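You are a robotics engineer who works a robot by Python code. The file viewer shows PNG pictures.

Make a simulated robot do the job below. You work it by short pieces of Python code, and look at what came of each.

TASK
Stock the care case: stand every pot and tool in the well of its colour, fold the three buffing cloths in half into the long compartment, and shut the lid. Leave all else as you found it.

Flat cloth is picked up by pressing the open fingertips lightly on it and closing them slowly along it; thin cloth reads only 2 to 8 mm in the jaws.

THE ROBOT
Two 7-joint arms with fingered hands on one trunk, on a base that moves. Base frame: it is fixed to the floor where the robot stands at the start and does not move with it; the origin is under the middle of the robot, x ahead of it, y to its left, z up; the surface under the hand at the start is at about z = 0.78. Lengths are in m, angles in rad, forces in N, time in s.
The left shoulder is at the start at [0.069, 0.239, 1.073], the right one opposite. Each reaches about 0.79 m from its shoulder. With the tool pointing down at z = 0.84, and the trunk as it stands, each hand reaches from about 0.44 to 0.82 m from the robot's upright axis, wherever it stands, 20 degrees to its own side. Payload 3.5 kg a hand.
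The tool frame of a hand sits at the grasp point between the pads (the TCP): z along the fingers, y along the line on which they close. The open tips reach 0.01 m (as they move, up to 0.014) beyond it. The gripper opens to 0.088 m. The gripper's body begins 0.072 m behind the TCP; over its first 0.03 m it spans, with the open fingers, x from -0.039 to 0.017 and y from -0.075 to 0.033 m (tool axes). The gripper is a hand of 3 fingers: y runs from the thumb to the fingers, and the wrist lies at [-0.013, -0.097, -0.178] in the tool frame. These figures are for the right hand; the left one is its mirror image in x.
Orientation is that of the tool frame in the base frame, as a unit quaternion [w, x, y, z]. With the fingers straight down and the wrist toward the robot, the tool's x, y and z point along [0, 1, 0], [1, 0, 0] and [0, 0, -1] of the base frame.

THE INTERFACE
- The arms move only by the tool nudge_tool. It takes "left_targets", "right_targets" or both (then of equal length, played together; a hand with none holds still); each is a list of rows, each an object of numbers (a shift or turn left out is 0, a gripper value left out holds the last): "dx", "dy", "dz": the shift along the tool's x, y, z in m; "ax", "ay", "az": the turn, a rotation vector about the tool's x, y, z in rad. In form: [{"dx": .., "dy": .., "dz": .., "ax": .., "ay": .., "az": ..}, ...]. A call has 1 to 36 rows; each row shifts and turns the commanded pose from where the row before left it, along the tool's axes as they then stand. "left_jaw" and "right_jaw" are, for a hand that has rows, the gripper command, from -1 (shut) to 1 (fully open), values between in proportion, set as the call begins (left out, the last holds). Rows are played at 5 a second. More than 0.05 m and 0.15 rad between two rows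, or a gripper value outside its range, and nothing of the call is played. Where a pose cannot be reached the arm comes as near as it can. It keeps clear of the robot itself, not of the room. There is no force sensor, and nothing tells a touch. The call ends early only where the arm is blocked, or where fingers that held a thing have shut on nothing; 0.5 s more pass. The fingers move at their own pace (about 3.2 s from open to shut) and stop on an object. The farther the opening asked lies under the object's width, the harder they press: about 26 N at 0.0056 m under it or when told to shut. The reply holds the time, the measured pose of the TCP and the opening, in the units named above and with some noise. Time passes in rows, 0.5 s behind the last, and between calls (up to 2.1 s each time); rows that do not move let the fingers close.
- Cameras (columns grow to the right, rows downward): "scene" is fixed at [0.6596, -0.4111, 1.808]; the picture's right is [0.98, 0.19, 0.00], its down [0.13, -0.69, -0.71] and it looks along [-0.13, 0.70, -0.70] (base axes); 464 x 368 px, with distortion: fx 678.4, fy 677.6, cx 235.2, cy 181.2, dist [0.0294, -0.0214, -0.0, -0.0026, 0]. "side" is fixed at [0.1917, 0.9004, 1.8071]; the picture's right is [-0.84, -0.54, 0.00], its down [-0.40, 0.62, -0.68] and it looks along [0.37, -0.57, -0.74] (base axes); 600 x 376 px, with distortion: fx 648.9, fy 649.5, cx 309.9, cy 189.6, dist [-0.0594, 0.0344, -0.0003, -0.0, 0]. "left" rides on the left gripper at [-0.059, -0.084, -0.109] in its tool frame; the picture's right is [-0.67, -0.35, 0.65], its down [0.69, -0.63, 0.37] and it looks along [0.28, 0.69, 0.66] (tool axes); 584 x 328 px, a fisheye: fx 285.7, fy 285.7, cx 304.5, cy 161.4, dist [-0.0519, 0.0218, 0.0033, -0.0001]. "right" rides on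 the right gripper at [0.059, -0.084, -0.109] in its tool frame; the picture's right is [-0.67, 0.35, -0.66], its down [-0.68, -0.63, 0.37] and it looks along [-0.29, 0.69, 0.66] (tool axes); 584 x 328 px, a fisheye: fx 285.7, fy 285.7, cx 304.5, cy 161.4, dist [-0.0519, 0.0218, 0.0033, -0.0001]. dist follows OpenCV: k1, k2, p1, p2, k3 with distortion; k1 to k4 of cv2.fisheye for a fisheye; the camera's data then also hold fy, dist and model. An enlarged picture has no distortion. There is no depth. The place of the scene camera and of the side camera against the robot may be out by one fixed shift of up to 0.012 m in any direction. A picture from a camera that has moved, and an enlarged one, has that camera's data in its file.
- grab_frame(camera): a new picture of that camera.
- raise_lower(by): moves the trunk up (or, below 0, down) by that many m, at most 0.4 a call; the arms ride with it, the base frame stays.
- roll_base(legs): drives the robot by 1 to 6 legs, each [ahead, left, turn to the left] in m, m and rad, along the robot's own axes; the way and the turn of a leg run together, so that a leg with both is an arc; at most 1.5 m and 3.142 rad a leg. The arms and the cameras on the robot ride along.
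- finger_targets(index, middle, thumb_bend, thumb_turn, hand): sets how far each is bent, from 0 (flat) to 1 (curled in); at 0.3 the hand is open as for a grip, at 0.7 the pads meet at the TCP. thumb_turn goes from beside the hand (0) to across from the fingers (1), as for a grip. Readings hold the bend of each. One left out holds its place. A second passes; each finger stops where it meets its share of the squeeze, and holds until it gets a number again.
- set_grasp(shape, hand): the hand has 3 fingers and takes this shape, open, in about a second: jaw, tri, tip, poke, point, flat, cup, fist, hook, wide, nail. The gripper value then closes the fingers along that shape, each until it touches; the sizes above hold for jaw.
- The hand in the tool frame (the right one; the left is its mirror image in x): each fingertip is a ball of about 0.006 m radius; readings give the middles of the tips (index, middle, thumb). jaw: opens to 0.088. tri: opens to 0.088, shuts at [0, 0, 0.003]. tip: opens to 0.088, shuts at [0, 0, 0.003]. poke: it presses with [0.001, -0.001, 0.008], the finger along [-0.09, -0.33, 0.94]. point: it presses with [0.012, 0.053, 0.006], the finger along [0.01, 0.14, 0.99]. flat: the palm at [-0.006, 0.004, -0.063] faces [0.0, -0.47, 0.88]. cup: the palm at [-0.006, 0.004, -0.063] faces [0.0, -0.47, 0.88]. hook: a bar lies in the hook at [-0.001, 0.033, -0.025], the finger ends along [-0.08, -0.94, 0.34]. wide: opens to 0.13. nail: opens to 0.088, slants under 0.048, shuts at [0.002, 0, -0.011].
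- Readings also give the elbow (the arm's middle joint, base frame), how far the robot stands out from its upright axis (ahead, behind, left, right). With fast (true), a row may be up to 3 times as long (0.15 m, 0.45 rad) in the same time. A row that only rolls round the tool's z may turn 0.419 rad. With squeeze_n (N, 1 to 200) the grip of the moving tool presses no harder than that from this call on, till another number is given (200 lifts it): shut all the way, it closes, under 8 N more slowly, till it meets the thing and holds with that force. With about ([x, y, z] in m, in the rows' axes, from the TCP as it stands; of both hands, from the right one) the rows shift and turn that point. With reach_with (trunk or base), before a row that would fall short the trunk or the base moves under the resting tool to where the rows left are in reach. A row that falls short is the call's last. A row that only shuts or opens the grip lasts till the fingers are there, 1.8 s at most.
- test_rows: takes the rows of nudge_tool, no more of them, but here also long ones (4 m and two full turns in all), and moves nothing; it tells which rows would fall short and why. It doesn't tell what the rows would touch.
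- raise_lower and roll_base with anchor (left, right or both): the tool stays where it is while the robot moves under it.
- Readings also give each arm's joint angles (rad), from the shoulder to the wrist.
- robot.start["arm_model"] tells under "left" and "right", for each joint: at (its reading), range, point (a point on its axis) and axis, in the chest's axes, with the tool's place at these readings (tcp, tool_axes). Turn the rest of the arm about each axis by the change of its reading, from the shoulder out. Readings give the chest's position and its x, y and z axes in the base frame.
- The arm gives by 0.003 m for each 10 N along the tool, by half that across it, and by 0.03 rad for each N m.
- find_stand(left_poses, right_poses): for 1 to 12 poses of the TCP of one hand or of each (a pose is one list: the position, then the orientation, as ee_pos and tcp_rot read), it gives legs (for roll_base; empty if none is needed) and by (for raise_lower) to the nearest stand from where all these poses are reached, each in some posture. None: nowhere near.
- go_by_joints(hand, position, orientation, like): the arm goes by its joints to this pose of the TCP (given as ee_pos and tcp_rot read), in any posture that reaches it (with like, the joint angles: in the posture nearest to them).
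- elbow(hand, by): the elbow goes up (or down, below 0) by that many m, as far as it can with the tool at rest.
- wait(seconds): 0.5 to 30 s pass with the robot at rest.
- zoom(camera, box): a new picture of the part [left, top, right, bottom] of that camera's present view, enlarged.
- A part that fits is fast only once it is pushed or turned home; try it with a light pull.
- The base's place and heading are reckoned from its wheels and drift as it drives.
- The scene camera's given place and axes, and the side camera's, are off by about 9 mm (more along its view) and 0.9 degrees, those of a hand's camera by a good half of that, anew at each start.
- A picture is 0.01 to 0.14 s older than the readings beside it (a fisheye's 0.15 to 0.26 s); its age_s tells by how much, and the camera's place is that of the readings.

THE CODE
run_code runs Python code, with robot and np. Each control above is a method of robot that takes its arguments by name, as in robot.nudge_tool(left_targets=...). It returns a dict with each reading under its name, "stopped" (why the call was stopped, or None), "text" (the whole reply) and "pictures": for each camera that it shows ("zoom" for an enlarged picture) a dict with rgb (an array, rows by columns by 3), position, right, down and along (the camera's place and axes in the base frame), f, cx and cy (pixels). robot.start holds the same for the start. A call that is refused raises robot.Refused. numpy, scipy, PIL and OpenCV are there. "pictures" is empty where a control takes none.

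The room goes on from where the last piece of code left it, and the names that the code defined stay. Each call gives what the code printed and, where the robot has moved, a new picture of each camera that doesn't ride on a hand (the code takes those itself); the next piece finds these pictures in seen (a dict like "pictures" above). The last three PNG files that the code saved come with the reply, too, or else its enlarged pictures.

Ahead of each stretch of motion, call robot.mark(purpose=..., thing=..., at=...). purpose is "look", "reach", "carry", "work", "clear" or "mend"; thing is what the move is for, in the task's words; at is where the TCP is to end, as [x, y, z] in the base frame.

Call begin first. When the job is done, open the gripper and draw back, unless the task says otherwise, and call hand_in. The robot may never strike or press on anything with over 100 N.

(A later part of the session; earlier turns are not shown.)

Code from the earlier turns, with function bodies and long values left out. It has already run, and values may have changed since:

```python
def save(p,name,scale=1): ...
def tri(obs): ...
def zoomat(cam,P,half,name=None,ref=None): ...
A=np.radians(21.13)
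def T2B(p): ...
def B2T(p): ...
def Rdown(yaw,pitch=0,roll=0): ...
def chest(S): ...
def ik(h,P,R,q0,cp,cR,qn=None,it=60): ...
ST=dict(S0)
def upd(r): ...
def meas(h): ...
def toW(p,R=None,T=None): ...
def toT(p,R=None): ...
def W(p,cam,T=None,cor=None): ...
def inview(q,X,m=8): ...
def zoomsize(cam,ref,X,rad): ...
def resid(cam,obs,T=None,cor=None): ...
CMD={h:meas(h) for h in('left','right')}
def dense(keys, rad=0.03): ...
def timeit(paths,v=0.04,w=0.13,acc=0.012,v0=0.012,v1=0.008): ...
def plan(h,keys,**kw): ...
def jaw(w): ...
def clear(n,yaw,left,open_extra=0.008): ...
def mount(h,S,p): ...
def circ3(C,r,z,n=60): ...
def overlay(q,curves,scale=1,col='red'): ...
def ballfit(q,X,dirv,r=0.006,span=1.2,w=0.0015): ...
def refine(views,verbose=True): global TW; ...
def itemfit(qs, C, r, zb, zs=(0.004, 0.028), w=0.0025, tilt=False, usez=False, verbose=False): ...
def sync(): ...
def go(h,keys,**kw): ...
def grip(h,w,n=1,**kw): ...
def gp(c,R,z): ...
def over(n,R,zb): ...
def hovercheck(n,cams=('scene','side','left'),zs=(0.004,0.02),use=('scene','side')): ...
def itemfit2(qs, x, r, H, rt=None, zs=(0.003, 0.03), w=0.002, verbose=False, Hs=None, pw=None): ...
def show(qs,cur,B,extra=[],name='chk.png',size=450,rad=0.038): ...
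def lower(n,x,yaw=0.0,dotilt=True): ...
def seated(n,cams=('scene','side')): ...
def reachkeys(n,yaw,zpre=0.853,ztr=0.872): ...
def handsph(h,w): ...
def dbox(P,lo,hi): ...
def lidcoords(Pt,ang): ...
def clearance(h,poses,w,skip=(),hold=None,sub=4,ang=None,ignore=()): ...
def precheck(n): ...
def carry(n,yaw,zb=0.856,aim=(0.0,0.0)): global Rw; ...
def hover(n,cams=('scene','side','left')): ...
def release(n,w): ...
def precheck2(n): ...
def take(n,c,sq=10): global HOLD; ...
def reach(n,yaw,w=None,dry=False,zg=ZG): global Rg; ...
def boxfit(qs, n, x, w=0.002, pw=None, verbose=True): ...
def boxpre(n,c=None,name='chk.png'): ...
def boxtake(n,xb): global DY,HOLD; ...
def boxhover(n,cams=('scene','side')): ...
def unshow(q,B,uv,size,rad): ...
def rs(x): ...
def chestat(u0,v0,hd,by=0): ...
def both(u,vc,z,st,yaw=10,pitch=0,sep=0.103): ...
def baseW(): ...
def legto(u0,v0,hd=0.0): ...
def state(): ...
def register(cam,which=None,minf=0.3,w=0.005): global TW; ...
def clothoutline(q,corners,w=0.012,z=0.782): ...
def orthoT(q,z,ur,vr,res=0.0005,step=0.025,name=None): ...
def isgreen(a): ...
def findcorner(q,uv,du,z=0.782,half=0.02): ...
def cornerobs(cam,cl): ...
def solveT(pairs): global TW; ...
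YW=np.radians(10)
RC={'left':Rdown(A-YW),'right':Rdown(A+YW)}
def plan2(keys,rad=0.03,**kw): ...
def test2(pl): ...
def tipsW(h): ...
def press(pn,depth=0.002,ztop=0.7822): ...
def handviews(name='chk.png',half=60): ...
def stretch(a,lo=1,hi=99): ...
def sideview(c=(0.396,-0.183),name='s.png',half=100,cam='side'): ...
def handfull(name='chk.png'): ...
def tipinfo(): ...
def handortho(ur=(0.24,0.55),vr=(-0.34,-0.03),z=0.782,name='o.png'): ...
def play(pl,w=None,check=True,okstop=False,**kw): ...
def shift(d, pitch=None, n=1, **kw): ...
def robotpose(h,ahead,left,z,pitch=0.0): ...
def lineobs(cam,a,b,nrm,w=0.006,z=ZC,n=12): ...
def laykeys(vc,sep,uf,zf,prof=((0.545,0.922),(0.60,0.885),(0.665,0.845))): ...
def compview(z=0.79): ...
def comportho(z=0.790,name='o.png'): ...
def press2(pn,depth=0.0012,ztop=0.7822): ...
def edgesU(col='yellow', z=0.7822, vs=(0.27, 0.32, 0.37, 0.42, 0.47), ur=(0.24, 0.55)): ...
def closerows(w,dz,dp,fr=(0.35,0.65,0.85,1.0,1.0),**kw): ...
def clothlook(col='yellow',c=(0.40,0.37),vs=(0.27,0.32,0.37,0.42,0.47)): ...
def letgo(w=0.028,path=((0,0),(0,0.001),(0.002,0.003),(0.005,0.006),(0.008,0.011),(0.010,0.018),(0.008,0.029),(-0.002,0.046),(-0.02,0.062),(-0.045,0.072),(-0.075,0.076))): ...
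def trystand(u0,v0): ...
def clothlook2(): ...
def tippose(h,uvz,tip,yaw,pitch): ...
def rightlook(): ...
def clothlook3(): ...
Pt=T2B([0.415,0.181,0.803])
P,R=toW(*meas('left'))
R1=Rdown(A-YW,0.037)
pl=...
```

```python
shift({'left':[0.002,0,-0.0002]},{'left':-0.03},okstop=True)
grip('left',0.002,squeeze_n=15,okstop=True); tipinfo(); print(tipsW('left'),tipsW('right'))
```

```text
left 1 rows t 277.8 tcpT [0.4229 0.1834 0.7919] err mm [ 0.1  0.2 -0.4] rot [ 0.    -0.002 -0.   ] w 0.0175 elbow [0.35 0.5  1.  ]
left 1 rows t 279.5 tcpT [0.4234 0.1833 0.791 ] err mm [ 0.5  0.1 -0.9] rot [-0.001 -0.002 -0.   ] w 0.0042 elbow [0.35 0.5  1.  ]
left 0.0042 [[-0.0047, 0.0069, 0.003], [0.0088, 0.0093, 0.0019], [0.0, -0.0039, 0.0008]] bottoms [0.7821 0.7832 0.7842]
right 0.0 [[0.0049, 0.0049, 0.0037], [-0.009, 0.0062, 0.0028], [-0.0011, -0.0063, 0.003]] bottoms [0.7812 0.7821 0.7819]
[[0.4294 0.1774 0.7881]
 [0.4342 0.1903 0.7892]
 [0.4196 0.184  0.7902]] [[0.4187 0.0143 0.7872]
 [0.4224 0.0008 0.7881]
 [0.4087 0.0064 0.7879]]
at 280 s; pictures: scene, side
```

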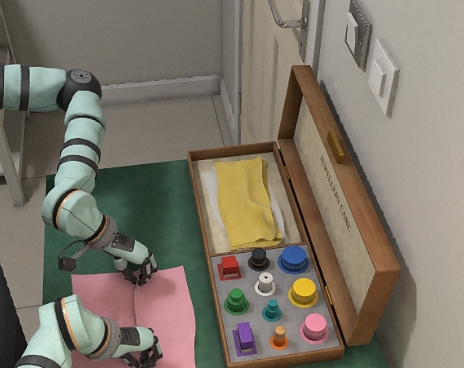

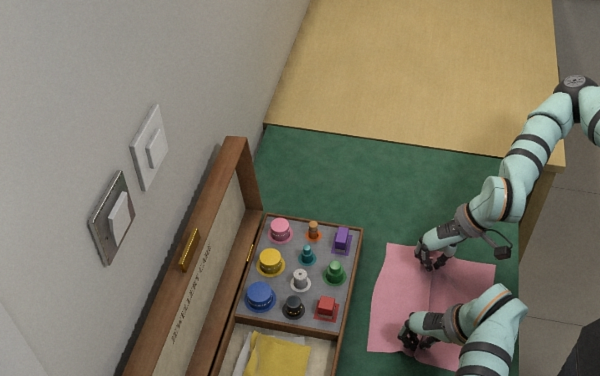

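```python
q=clothlook2(); print(robot.test_rows(left_targets=[{'dx':0}],right_targets=[{'dx':0}])['text']); print(ST['left_bend'],ST['right_bend'])
```

```text
scene  nan 0.5070 | nan 0.5130 | nan 0.5195 | nan 0.5160 | 0.3045 0.5130
side   0.2980 0.5090 | nan 0.5155 | nan 0.5210 | nan 0.5175 | nan 0.5145
left      -      -   | nan nan | nan 0.5200 | 0.3045 0.5170 | nan nan
right  nan nan | nan 0.5185 | nan 0.5180 | nan 0.5150 | nan nan
every row is in reach
left fingertips at the last pose, as now bent (base frame): [[0.334, 0.32, 0.788], [0.333, 0.334, 0.789], [0.323, 0.321, 0.79]]
right fingertips at the last pose, as now bent (base frame): [[0.384, 0.164, 0.786], [0.392, 0.153, 0.787], [0.377, 0.153, 0.787]]
[0.69, 0.68, 0.71, 1.0] [0.69, 0.7, 0.7, 1.0]
at 280 s; pictures: scene, side, s.png, chk.png, h.png
```

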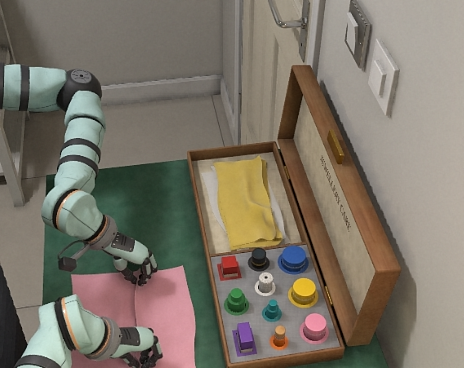

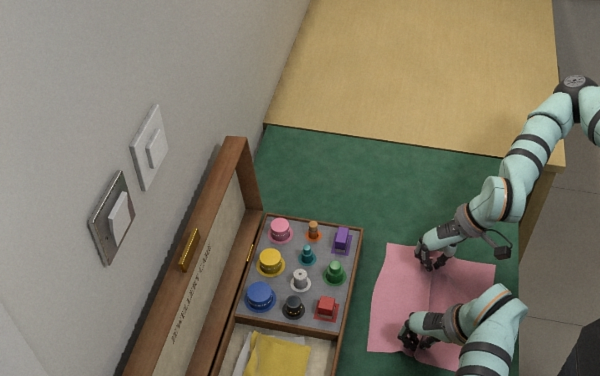

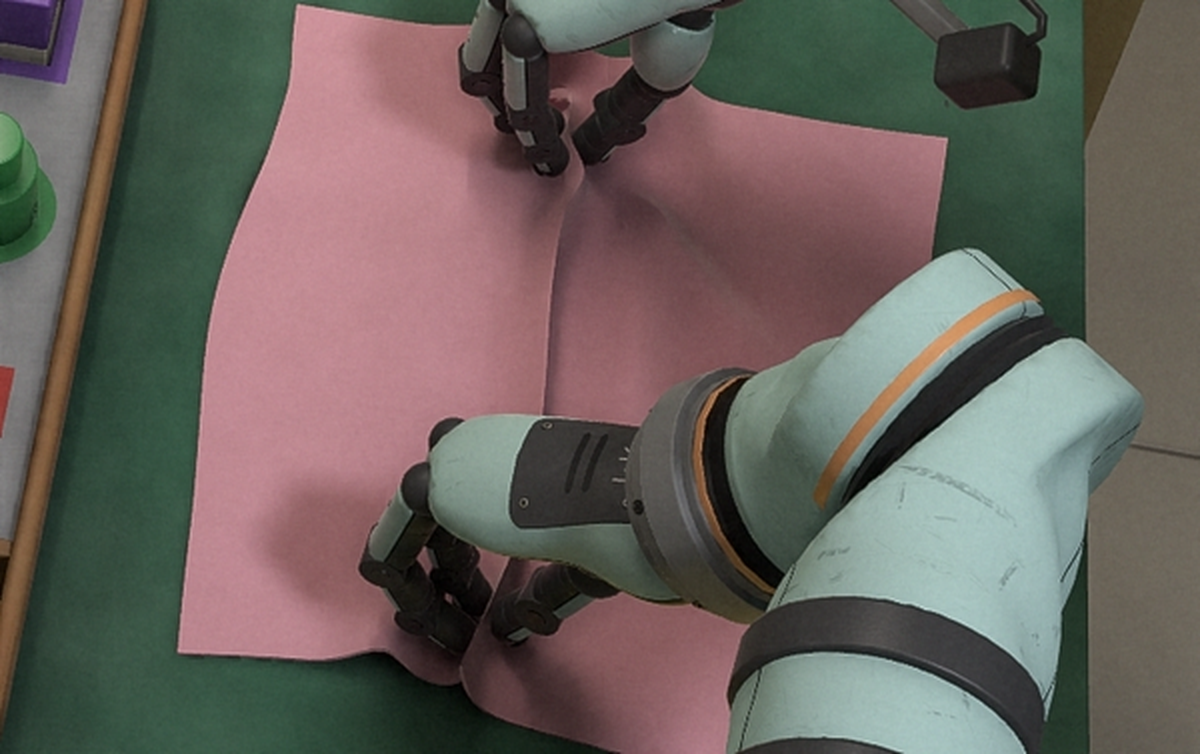

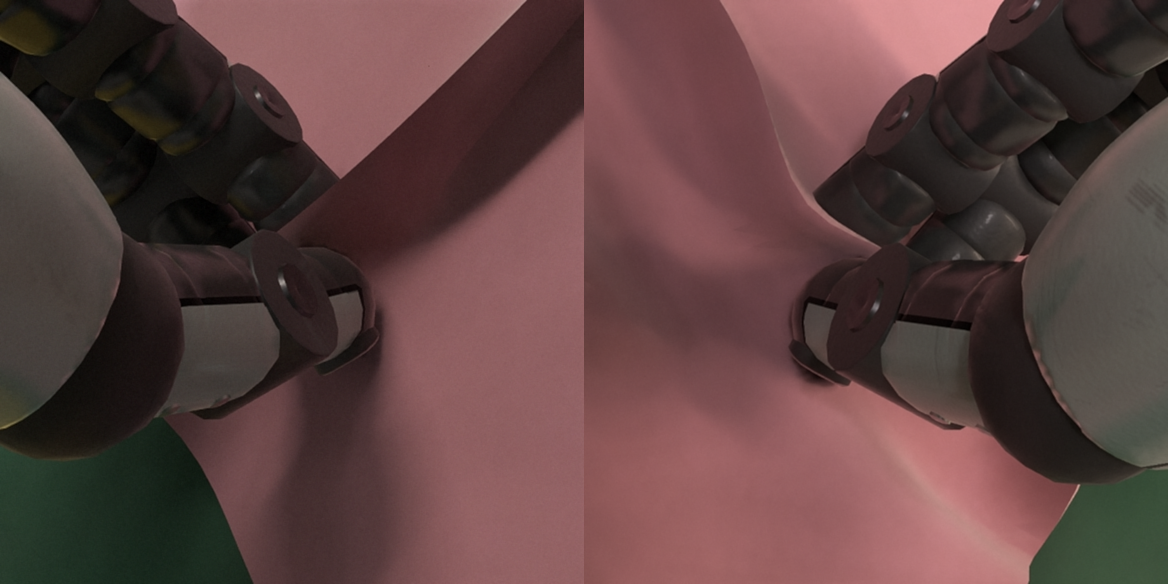

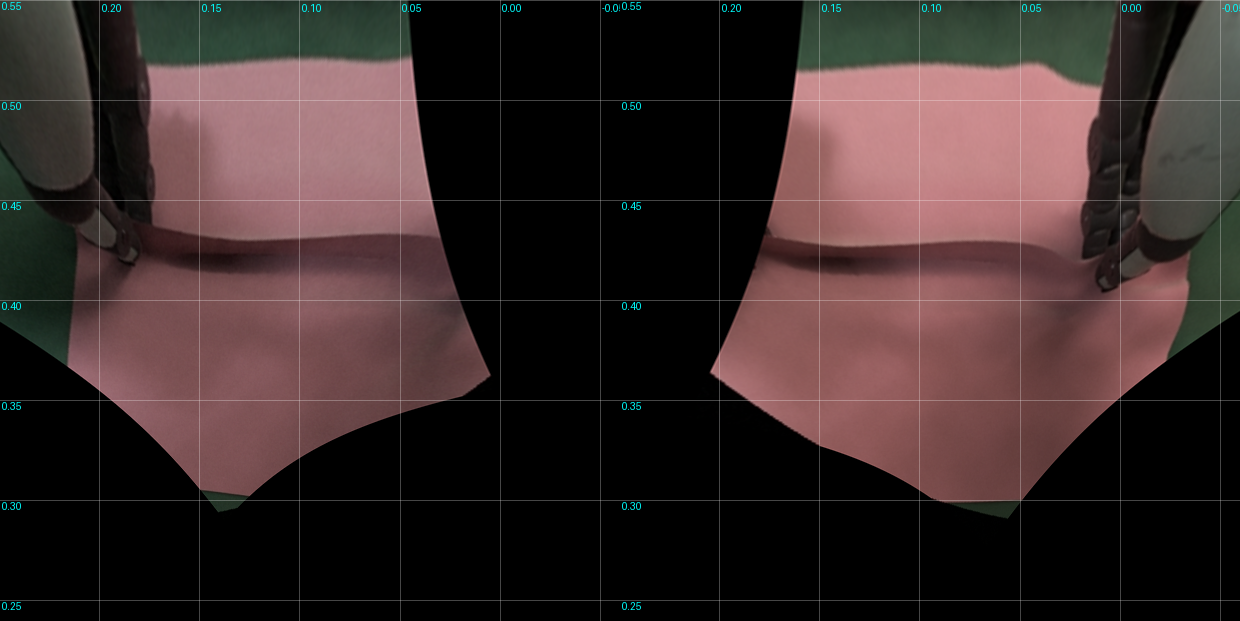

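```python
CUR='pink'
robot.mark(purpose='carry',thing='pink buffing cloth',at=[float(x) for x in T2B([0.712,0.442,0.816])])
keys={'left':[(T2B([0.422,0.184,0.825]),RC['left'],0.02)],'right':[(T2B([0.417,0.0075,0.825]),RC['right'],0.02)]}
pl=plan2(keys,v=0.012,v0=0.003,acc=0.003,v1=0.008); print(len(pl['left']))
play(pl,okstop=True); tipinfo()
q=sideview((0.40,0.094),cam='side',half=100); handviews()
```

```text
5
left 5 rows t 281.0 tcpT [0.4223 0.1835 0.8253] err mm [ 0.5 -0.3  0.3] rot [ 0.001  0.002 -0.002] w 0.0029 elbow [0.36 0.5  1.02]
right 5 rows t 281.0 tcpT [0.4165 0.0074 0.8236] err mm [-0.4 -0.2 -1.4] rot [-0.003  0.004  0.002] w 0.0 elbow [ 0.19 -0.28  1.03]
left 0.0029 [[-0.0047, 0.0069, 0.003], [0.0098, 0.0087, 0.0026], [0.0003, -0.0051, 0.0016]] bottoms [0.8163 0.8167 0.8177]
right 0.0 [[0.0054, 0.0055, 0.0041], [-0.009, 0.0062, 0.0028], [-0.0011, -0.0063, 0.003]] bottoms [0.8135 0.8148 0.8146]
at 282 s; pictures: scene, side, s.png, chk.png
```

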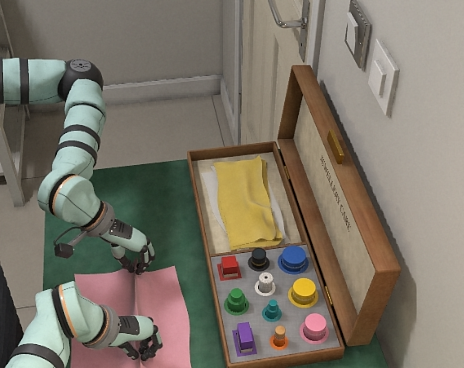

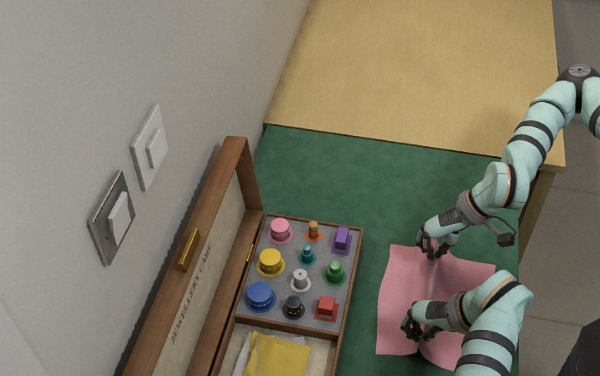

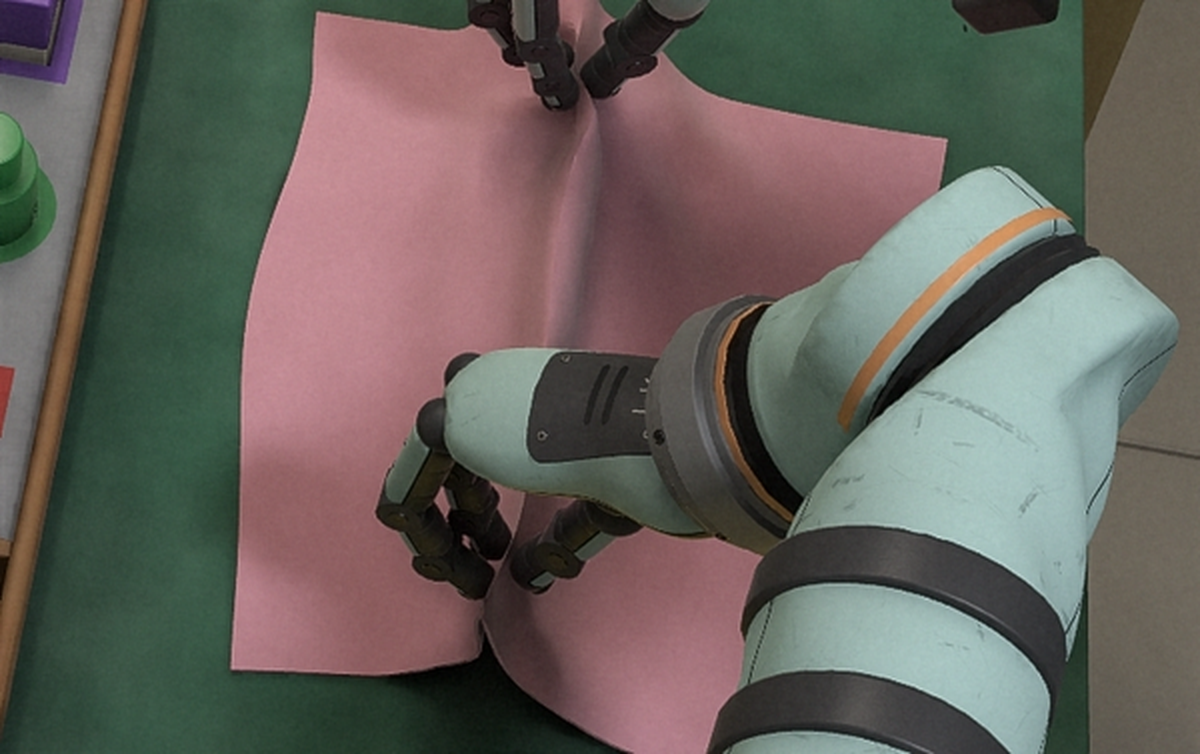

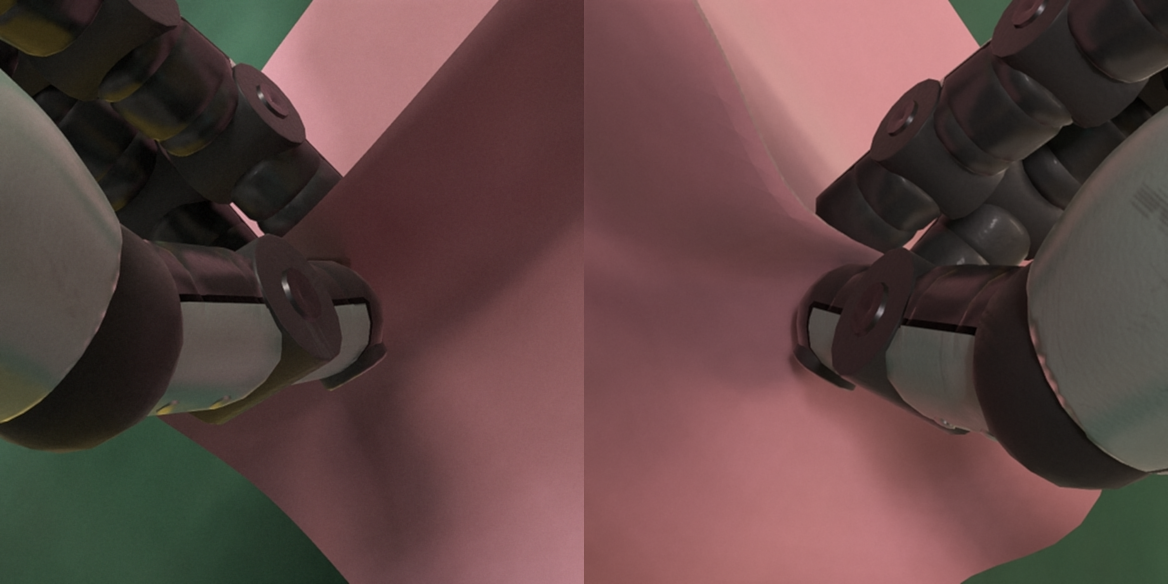

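```python
SEP=0.0882; keys={}
for h,s in(('left',1),('right',-1)):
    keys[h]=[(T2B([0.425,0.0957+s*SEP,0.935]),RC[h],0.04),(T2B([0.46,0.22+s*SEP,0.95]),RC[h],0.06),(T2B([0.495,0.3545+s*SEP,0.95]),RC[h],0.03)]
pl=plan2(keys,v=0.022,v0=0.008,acc=0.003,v1=0.005); print(len(pl['left']))
for h in pl: print(clearance(h,pl[h],0.002))
play(pl,okstop=True); tipinfo(); state()
```

```text
21
[('table', 37), ('front', 106), ('block', 109), ('red', 120)]
[('table', 35), ('front', 110), ('block', 113), ('right', 113)]
left 21 rows t 287.5 tcpT [0.4937 0.4432 0.9499] err mm [-1.4 -0.1 -0.1] rot [0.    0.    0.006] w 0.0 elbow [0.24 0.71 1.1 ]
right 21 rows t 287.5 tcpT [0.4964 0.2655 0.9501] err mm [ 1.6 -0.2  0.1] rot [ 0.002 -0.001 -0.005] w 0.0 elbow [ 0.36 -0.05  1.09]
left 0.0 [[-0.0044, 0.008, 0.0037], [0.0089, 0.0086, 0.0035], [0.0003, -0.0063, 0.0035]] bottoms [0.9402 0.9404 0.9404]
right 0.0 [[0.0054, 0.0055, 0.0041], [-0.009, 0.0062, 0.0028], [-0.0011, -0.0063, 0.003]] bottoms [0.94   0.9413 0.9411]
base [-0.0412  0.2274] 0.0036 chest 1.0766 t 287.5
left [0.4937 0.4432 0.9499] yaw -9.6 w 0.0 q [1.384, 1.347, -0.911, 2.108, 1.611, -1.529, 1.419] el [0.239 0.71  1.099]
right [0.4964 0.2655 0.9501] yaw 9.7 w 0.0 q [1.716, 0.597, -1.115, 1.778, 1.574, -1.906, 1.939] el [ 0.361 -0.046  1.089]
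at 288 s; pictures: scene, side
```

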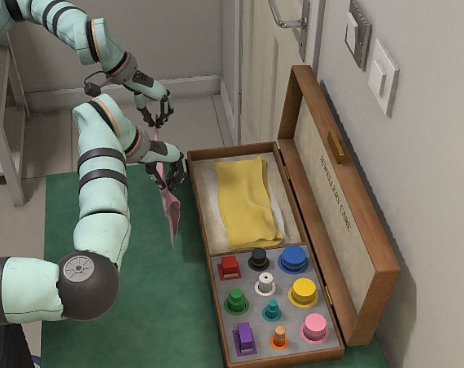

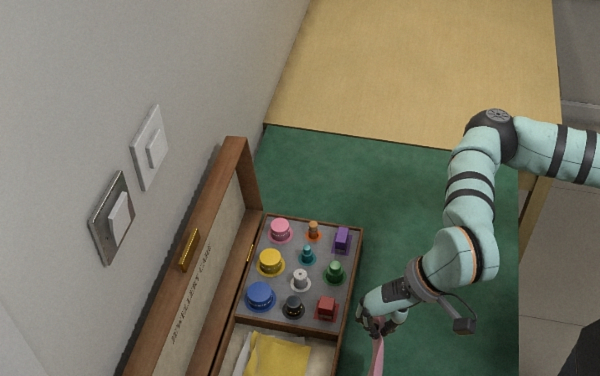

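```python
sideview((0.49,0.37),cam='scene',half=95); handfull()
```

```text
at 288 s; pictures: s.png, chk.png
```

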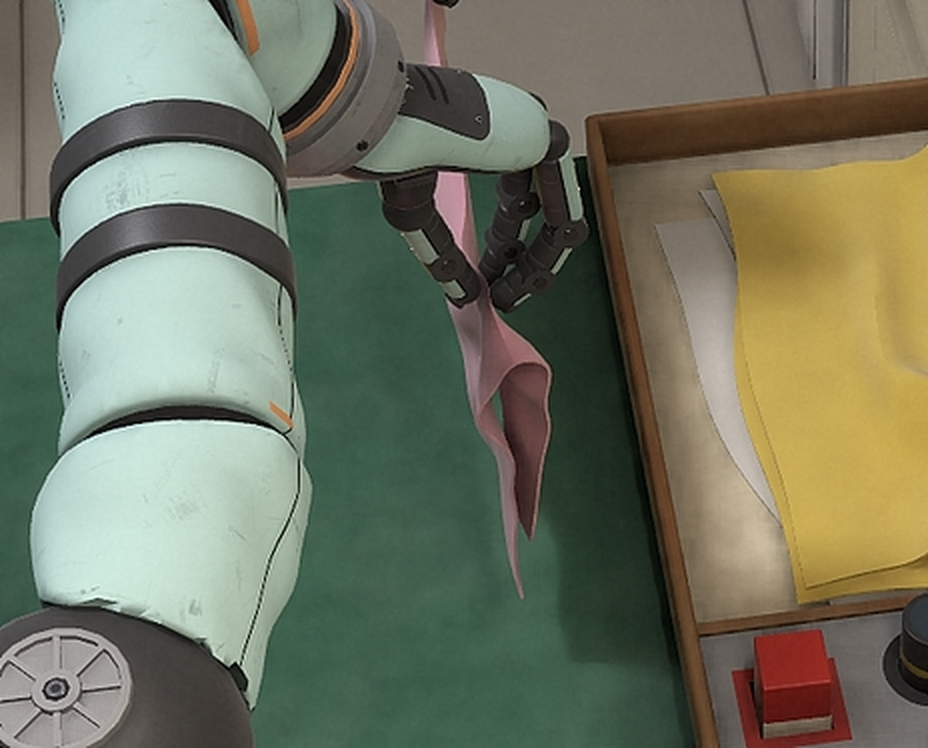

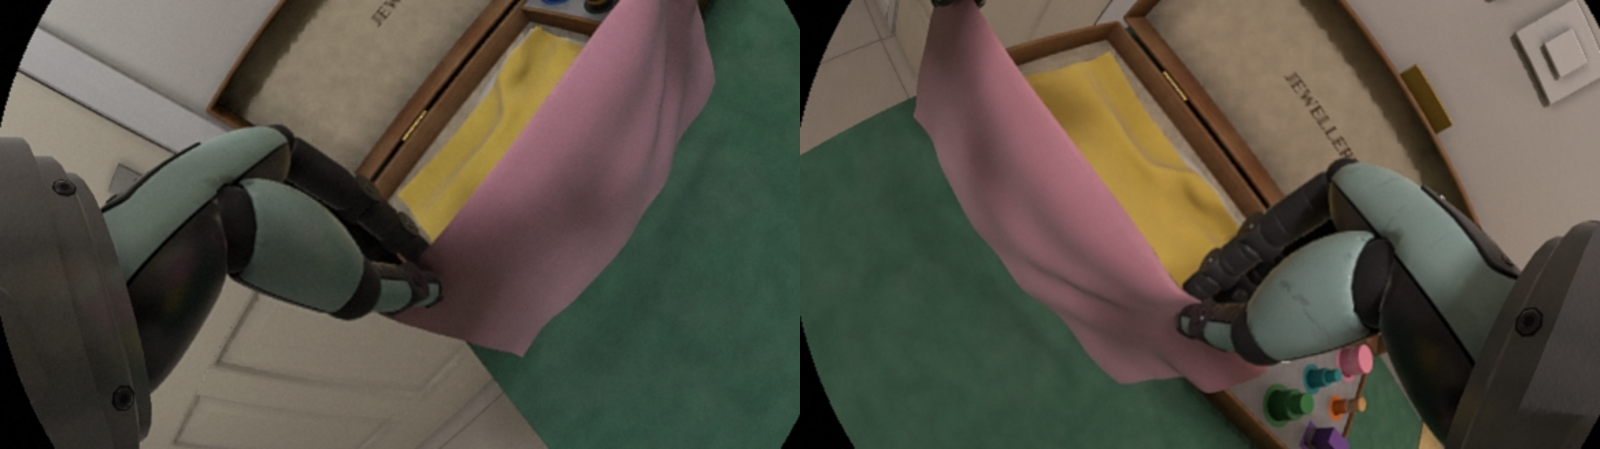

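```python
Lp=W(robot.grab_frame(camera='left')['pictures']['left'],'left'); Rp=W(robot.grab_frame(camera='right')['pictures']['right'],'right'); s=584/800
for nm,a,b in(('leftcorner',(523,356),(115,117)),('rightcorner',(715,80),(321,383))):
    X=tri([(Lp,np.array(a)*s),(Rp,np.array(b)*s)]); print(nm,B2T(X[0]),X[1])
for cam in('left','right'):
    for nm,a,b,nr in(('far',(0.751,0.23),(0.751,0.32),(1,0)),('far2',(0.751,0.38),(0.751,0.47),(1,0)),('left',(0.68,0.4943),(0.74,0.4943),(0,1)),('div',(0.70,0.2046),(0.745,0.2046),(0,1))):
        o=lineobs(cam,a,b,nr)
        if o is not None: print(cam,nm,(o[2]*1e3).round(1))
keys=laykeys(0.3545,SEP,0.715,0.814,prof=((0.568,0.949),(0.598,0.912),(0.660,0.860)))
pl=plan2(keys,v=0.014,v0=0.008,acc=0.004,v1=0.006)
for h in pl: print(h,len(pl[h]),clearance(h,pl[h],0.002))
print(test2(pl)); ims=[]
ref=W(robot.grab_frame(camera='side')['pictures']['side'],'side'); save(zoomat('side',T2B([0.495,0.27,0.9]),45,ref=ref),'s.png',1)
```

```text
leftcorner [0.4979 0.4716 0.809 ] [np.float64(0.0001423718630800523), np.float64(0.00014237186308008892)]
rightcorner [0.4989 0.2277 0.8184] [np.float64(5.096001867774954e-05), np.float64(5.096001867767001e-05)]
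left far [0.8 0.8 0.8 0.9 0.9 0.9 1.  1.  1.  1.1 1.1 1.1]
left far2 [1.4 1.4 1.5 1.5 1.5 1.6 1.6 1.7 1.7 1.7 1.8 1.8]
left left [ 5.4  2.   3.6 -0.7  0.2  4.4  3.1  5.3  5.4 -5.1 -4.8 -3.4]
left div [-1.1 -1.1 -1.2 -1.2 -1.2 -1.2 -1.3 -1.3 -1.3  2.7 -1.3 -1.3]
right far [-1.  -1.  -0.9 -0.9 -0.8 -0.8 -0.7 -0.7 -0.7 -0.6 -0.6 -0.5]
right far2 [-0.2 -0.1 -0.1 -0.  -0.   0.1  0.1  0.2  0.2  0.3  0.3  0.4]
right left [-1.3 -1.3 -1.3 -1.3 -1.4 -1.4 -1.4 -1.4 -1.4 -1.5 -1.5 -1.6]
right div [-5.3 -0.5 -4.6  4.7  4.8  2.1 -4.1  5.1  4.1  3.4  2.5  2.1]
left 21 [('back', 19), ('table', 22), ('lidrear', 26), ('left', 31)]
right 21 [('back', 19), ('table', 22), ('lidrear', 26), ('block', 47)]
every row is in reach
left fingertips at the last pose, as now bent (base frame): [[0.511, 0.668, 0.812], [0.51, 0.682, 0.812], [0.497, 0.67, 0.811]]
right fingertips at the last pose, as now bent (base frame): [[0.569, 0.516, 0.811], [0.576, 0.504, 0.812], [0.561, 0.505, 0.809]]
at 288 s; pictures: scene, side, s.png
```

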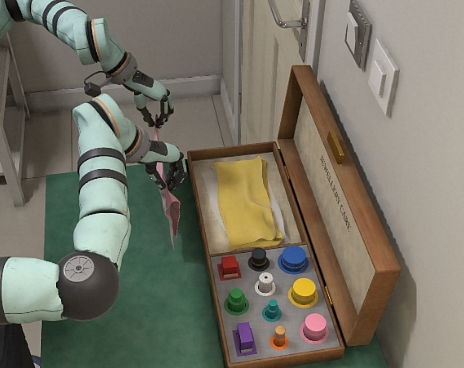

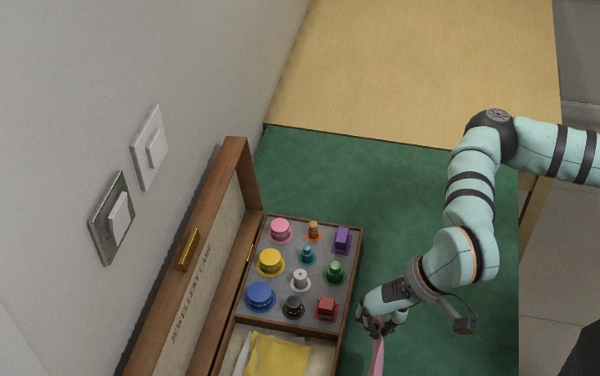

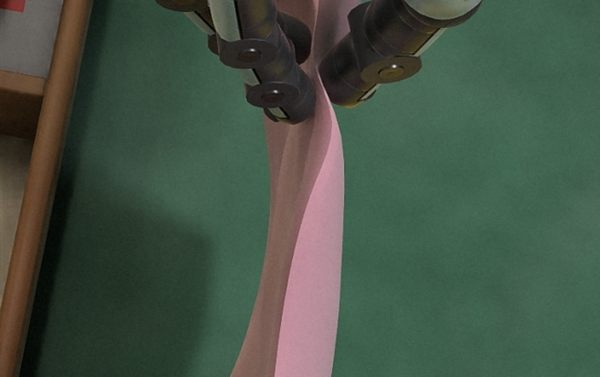

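```python
def revkeys(vc,sep,prof):
    return {h:[(T2B([u,vc+s*sep,z]),Rdown(A-s*YW,np.radians(p)),r) for u,z,p,r in prof] for h,s in(('left',1),('right',-1))}
prof1=[(0.54,0.968,5,0.02),(0.69,0.970,18,0.03),(0.736,0.957,22,0.01)]
prof2=[(0.727,0.940,21,0.01),(0.662,0.874,11,0.03),(0.598,0.817,0,0.0)]
pl=plan2(revkeys(0.355,SEP,prof1+prof2),v=0.02,v0=0.005,acc=0.003,v1=0.005)
for h in pl: print(h,len(pl[h]),clearance(h,pl[h],0.002))
print(test2(pl))
cp,cR=chest(ST)
for h,s in(('left',1),('right',-1)):
    print(ik(h,*toT(T2B([0.736,0.355+s*SEP,0.957]),Rdown(A-s*YW,np.radians(22))),ST[h+'_joint angles'],cp,cR))
# height of the yellow cloth's fold
q=W(zoomat('scene',T2B([0.70,0.35,0.80]),70,ref=W(robot.grab_frame(camera='scene')['pictures']['scene'],'scene')),'scene'); save(q,'s.png',2)
```

```text
left 26 [('front', 18), ('table', 26), ('lidfront', 27), ('left', 31)]
right 26 [('front', 18), ('table', 26), ('lidfront', 27), ('tab', 37)]
every row is in reach
left fingertips at the last pose, as now bent (base frame): [[0.402, 0.626, 0.814], [0.4, 0.64, 0.814], [0.387, 0.628, 0.815]]
right fingertips at the last pose, as now bent (base frame): [[0.46, 0.473, 0.813], [0.467, 0.461, 0.814], [0.451, 0.462, 0.814]]
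(array([ 1.4294,  0.8487, -0.8426,  1.1565,  1.1231, -0.9379,  0.7569]), np.float64(0.0001073382751269271), np.float64(8.831752699409418e-07), np.float64(1.1216030919200155))
(array([ 1.7329,  0.2697, -1.0405,  0.7161,  0.9011, -0.9949,  1.1056]), np.float64(0.00032074349201065267), np.float64(1.328117568011762e-06), np.float64(0.671126704995647))
at 288 s; pictures: scene, side, s.png
```

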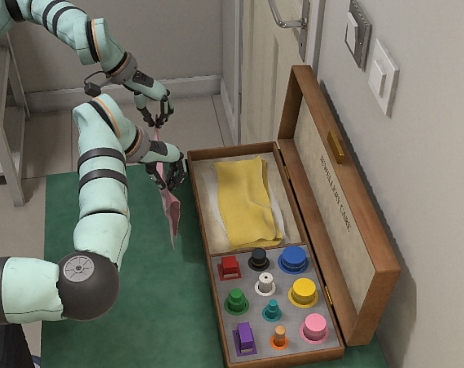

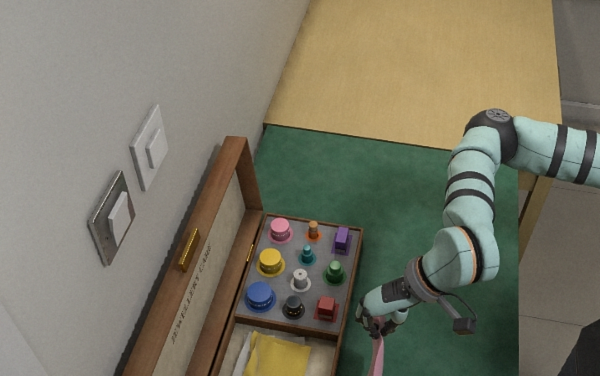

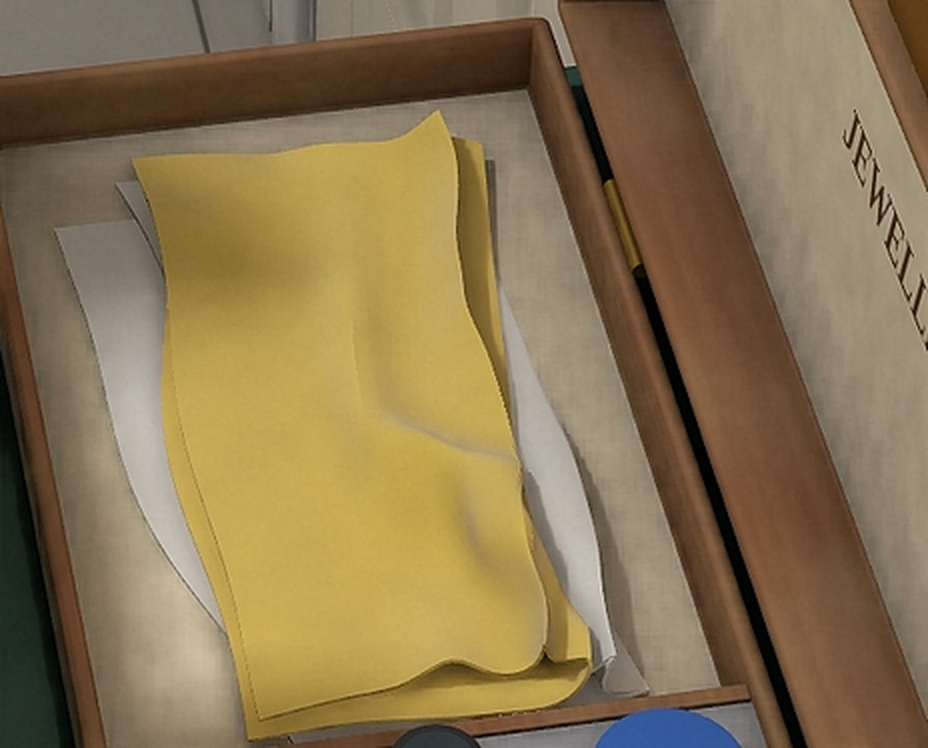

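```python
robot.mark(purpose='carry',thing='pink buffing cloth',at=[float(x) for x in T2B([0.597,0.443,0.817])])
pl=plan2(revkeys(0.355,SEP,[(0.54,0.968,5,0.02),(0.69,0.970,18,0.03),(0.731,0.957,22,0.0)]),v=0.02,v0=0.005,acc=0.003,v1=0.003)
play(pl,okstop=True)
pl=plan2(revkeys(0.355,SEP,[(0.721,0.940,21,0.01),(0.659,0.876,11,0.03),(0.597,0.817,0,0.0)]),v=0.014,v0=0.006,acc=0.004,v1=0.005)
for h in pl: print(h,len(pl[h]),clearance(h,pl[h],0.002))
play(pl,okstop=True); tipinfo()
compview(0.797); handfull()
```

```text
left 17 rows t 292.0 tcpT [0.7317 0.4424 0.9571] err mm [ 1.  -0.4  0.1] rot [-0.002 -0.001 -0.006] w 0.0 elbow [0.32 0.61 1.04]
right 17 rows t 292.0 tcpT [0.7308 0.2675 0.9562] err mm [-0.5  0.5 -0.8] rot [-0.002 -0.004  0.001] w 0.0 elbow [0.36 0.03 1.07]
left 16 [('front', 17), ('lidfront', 26), ('table', 26), ('left', 31)]
right 16 [('front', 17), ('table', 26), ('lidfront', 27), ('tab', 38)]
left 16 rows t 297.2 tcpT [0.5968 0.4429 0.817 ] err mm [-0.1 -0.3  0. ] rot [-0.003 -0.     0.006] w 0.0 elbow [0.28 0.66 1.  ]
right 16 rows t 297.2 tcpT [0.5965 0.2665 0.8177] err mm [-0.4 -0.5  0.7] rot [-0.004  0.005 -0.005] w 0.0 elbow [ 0.35 -0.01  1.  ]
left 0.0 [[-0.0044, 0.008, 0.0037], [0.0094, 0.0079, 0.0029], [0.0003, -0.0063, 0.0035]] bottoms [0.8073 0.8081 0.8075]
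right 0.0 [[0.0054, 0.0055, 0.0041], [-0.009, 0.0062, 0.0028], [-0.0011, -0.0063, 0.003]] bottoms [0.8076 0.8089 0.8088]
at 297 s; pictures: scene, side, s.png, o.png, chk.png
```

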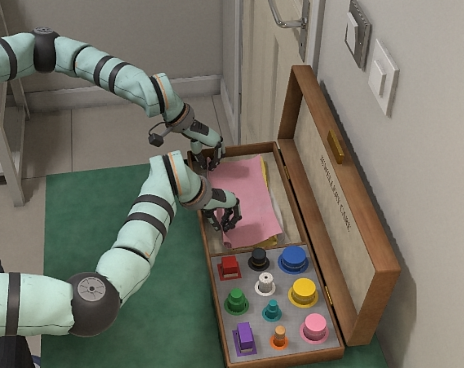

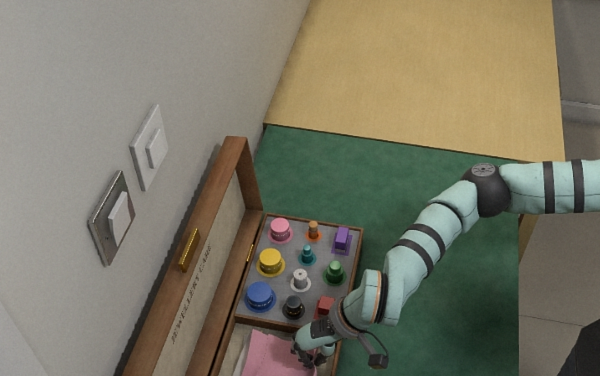

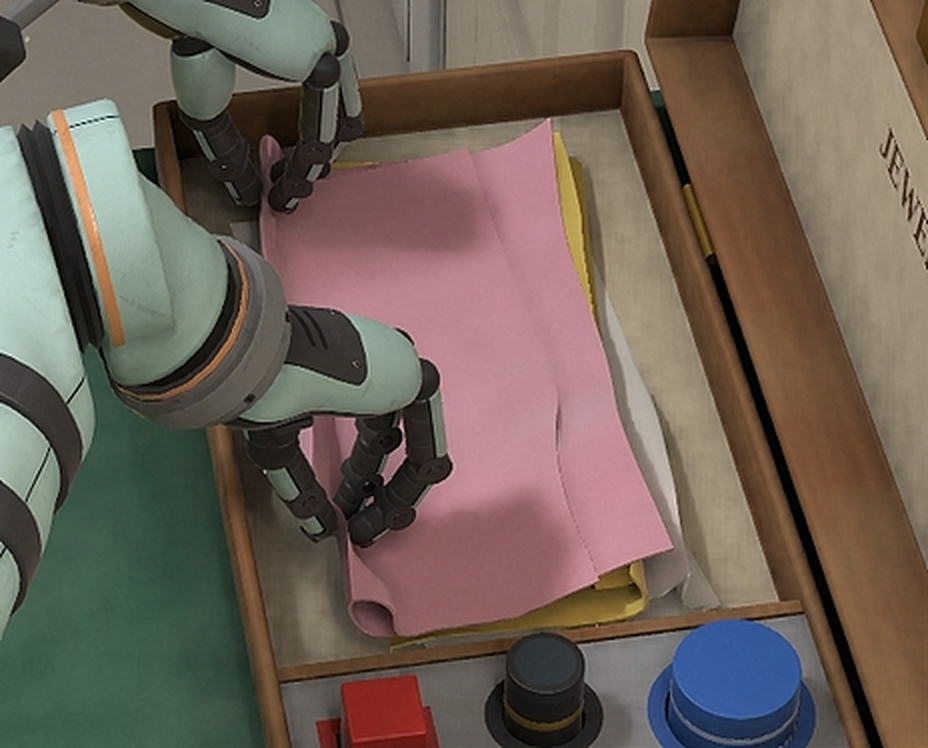

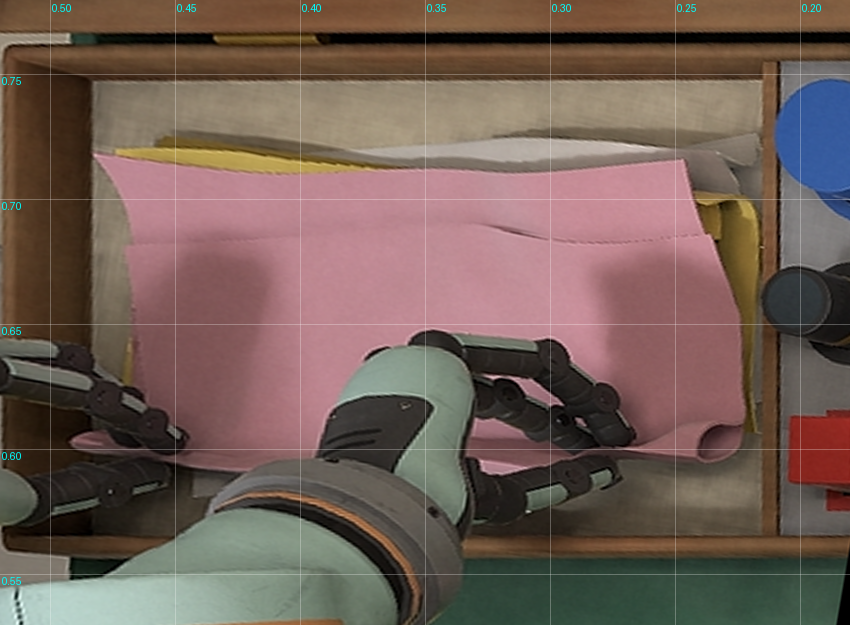

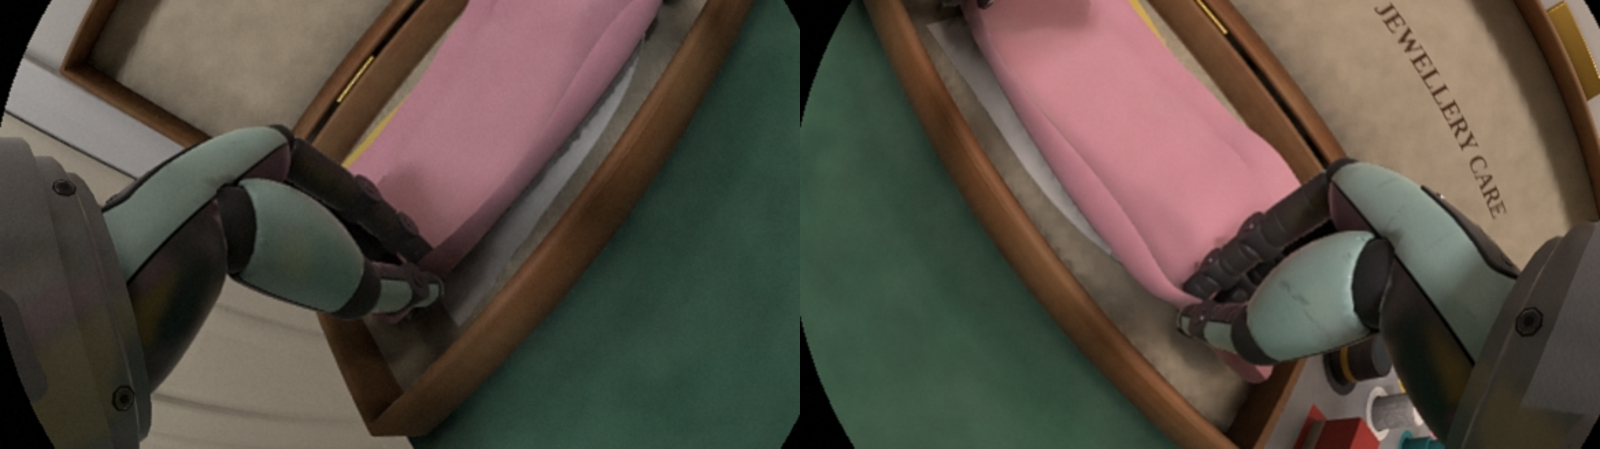

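```python
shift({h:[-0.004,0,-0.011] for h in('left','right')},n=3,okstop=True)
sync(); pl={}
for h in('left','right'):
    P,R=toW(*meas(h)); pl[h]=[toT(P+T2B([du,0,dz]),R) for du,dz in((0.001,0),(0.002,0.001),(0.002,0.004),(0.001,0.009),(-0.001,0.015),(-0.002,0.022),(0.0,0.031),(0.010,0.042),(0.028,0.049),(0.048,0.049))]
    print(clearance(h,pl[h],0.016))
robot.mark(purpose='clear',thing='pink buffing cloth',at=[float(v) for v in toW(pl['left'][-1][0])])
play(pl,w=0.016,okstop=True); tipinfo()
compview(0.797); comportho(0.799,name='h.png')
```

```text
left 3 rows t 298.2 tcpT [0.5927 0.4429 0.8064] err mm [-0.1 -0.1  0.4] rot [-0.  0.  0.] w 0.0 elbow [0.28 0.66 1.  ]
right 3 rows t 298.2 tcpT [0.5925 0.2671 0.8072] err mm [-0.2  0.6  0.5] rot [ 0.  0. -0.] w 0.0 elbow [ 0.35 -0.01  0.99]
[('front', 4), ('table', 15), ('left', 30), ('lidL', 90)]
[('front', 4), ('table', 16), ('block', 47), ('black', 68)]
left 10 rows t 300.7 tcpT [0.6413 0.4424 0.8548] err mm [ 0.7 -0.2 -0.6] rot [ 0.003  0.    -0.001] w 0.0124 elbow [0.31 0.63 1.02]
right 10 rows t 300.7 tcpT [0.6407 0.2676 0.8555] err mm [ 0.   0.5 -0.7] rot [0.001 0.002 0.003] w 0.0145 elbow [0.36 0.02 1.03]
left 0.0124 [[-0.0054, 0.0142, 0.0036], [0.009, 0.014, 0.0034], [-0.0002, -0.0141, 0.0029]] bottoms [0.8452 0.8454 0.8459]
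right 0.0145 [[0.0048, 0.0137, 0.003], [-0.0087, 0.014, 0.0024], [-0.0003, -0.015, 0.0033]] bottoms [0.8464 0.847  0.8463]
at 301 s; pictures: scene, side, s.png, o.png, h.png
```

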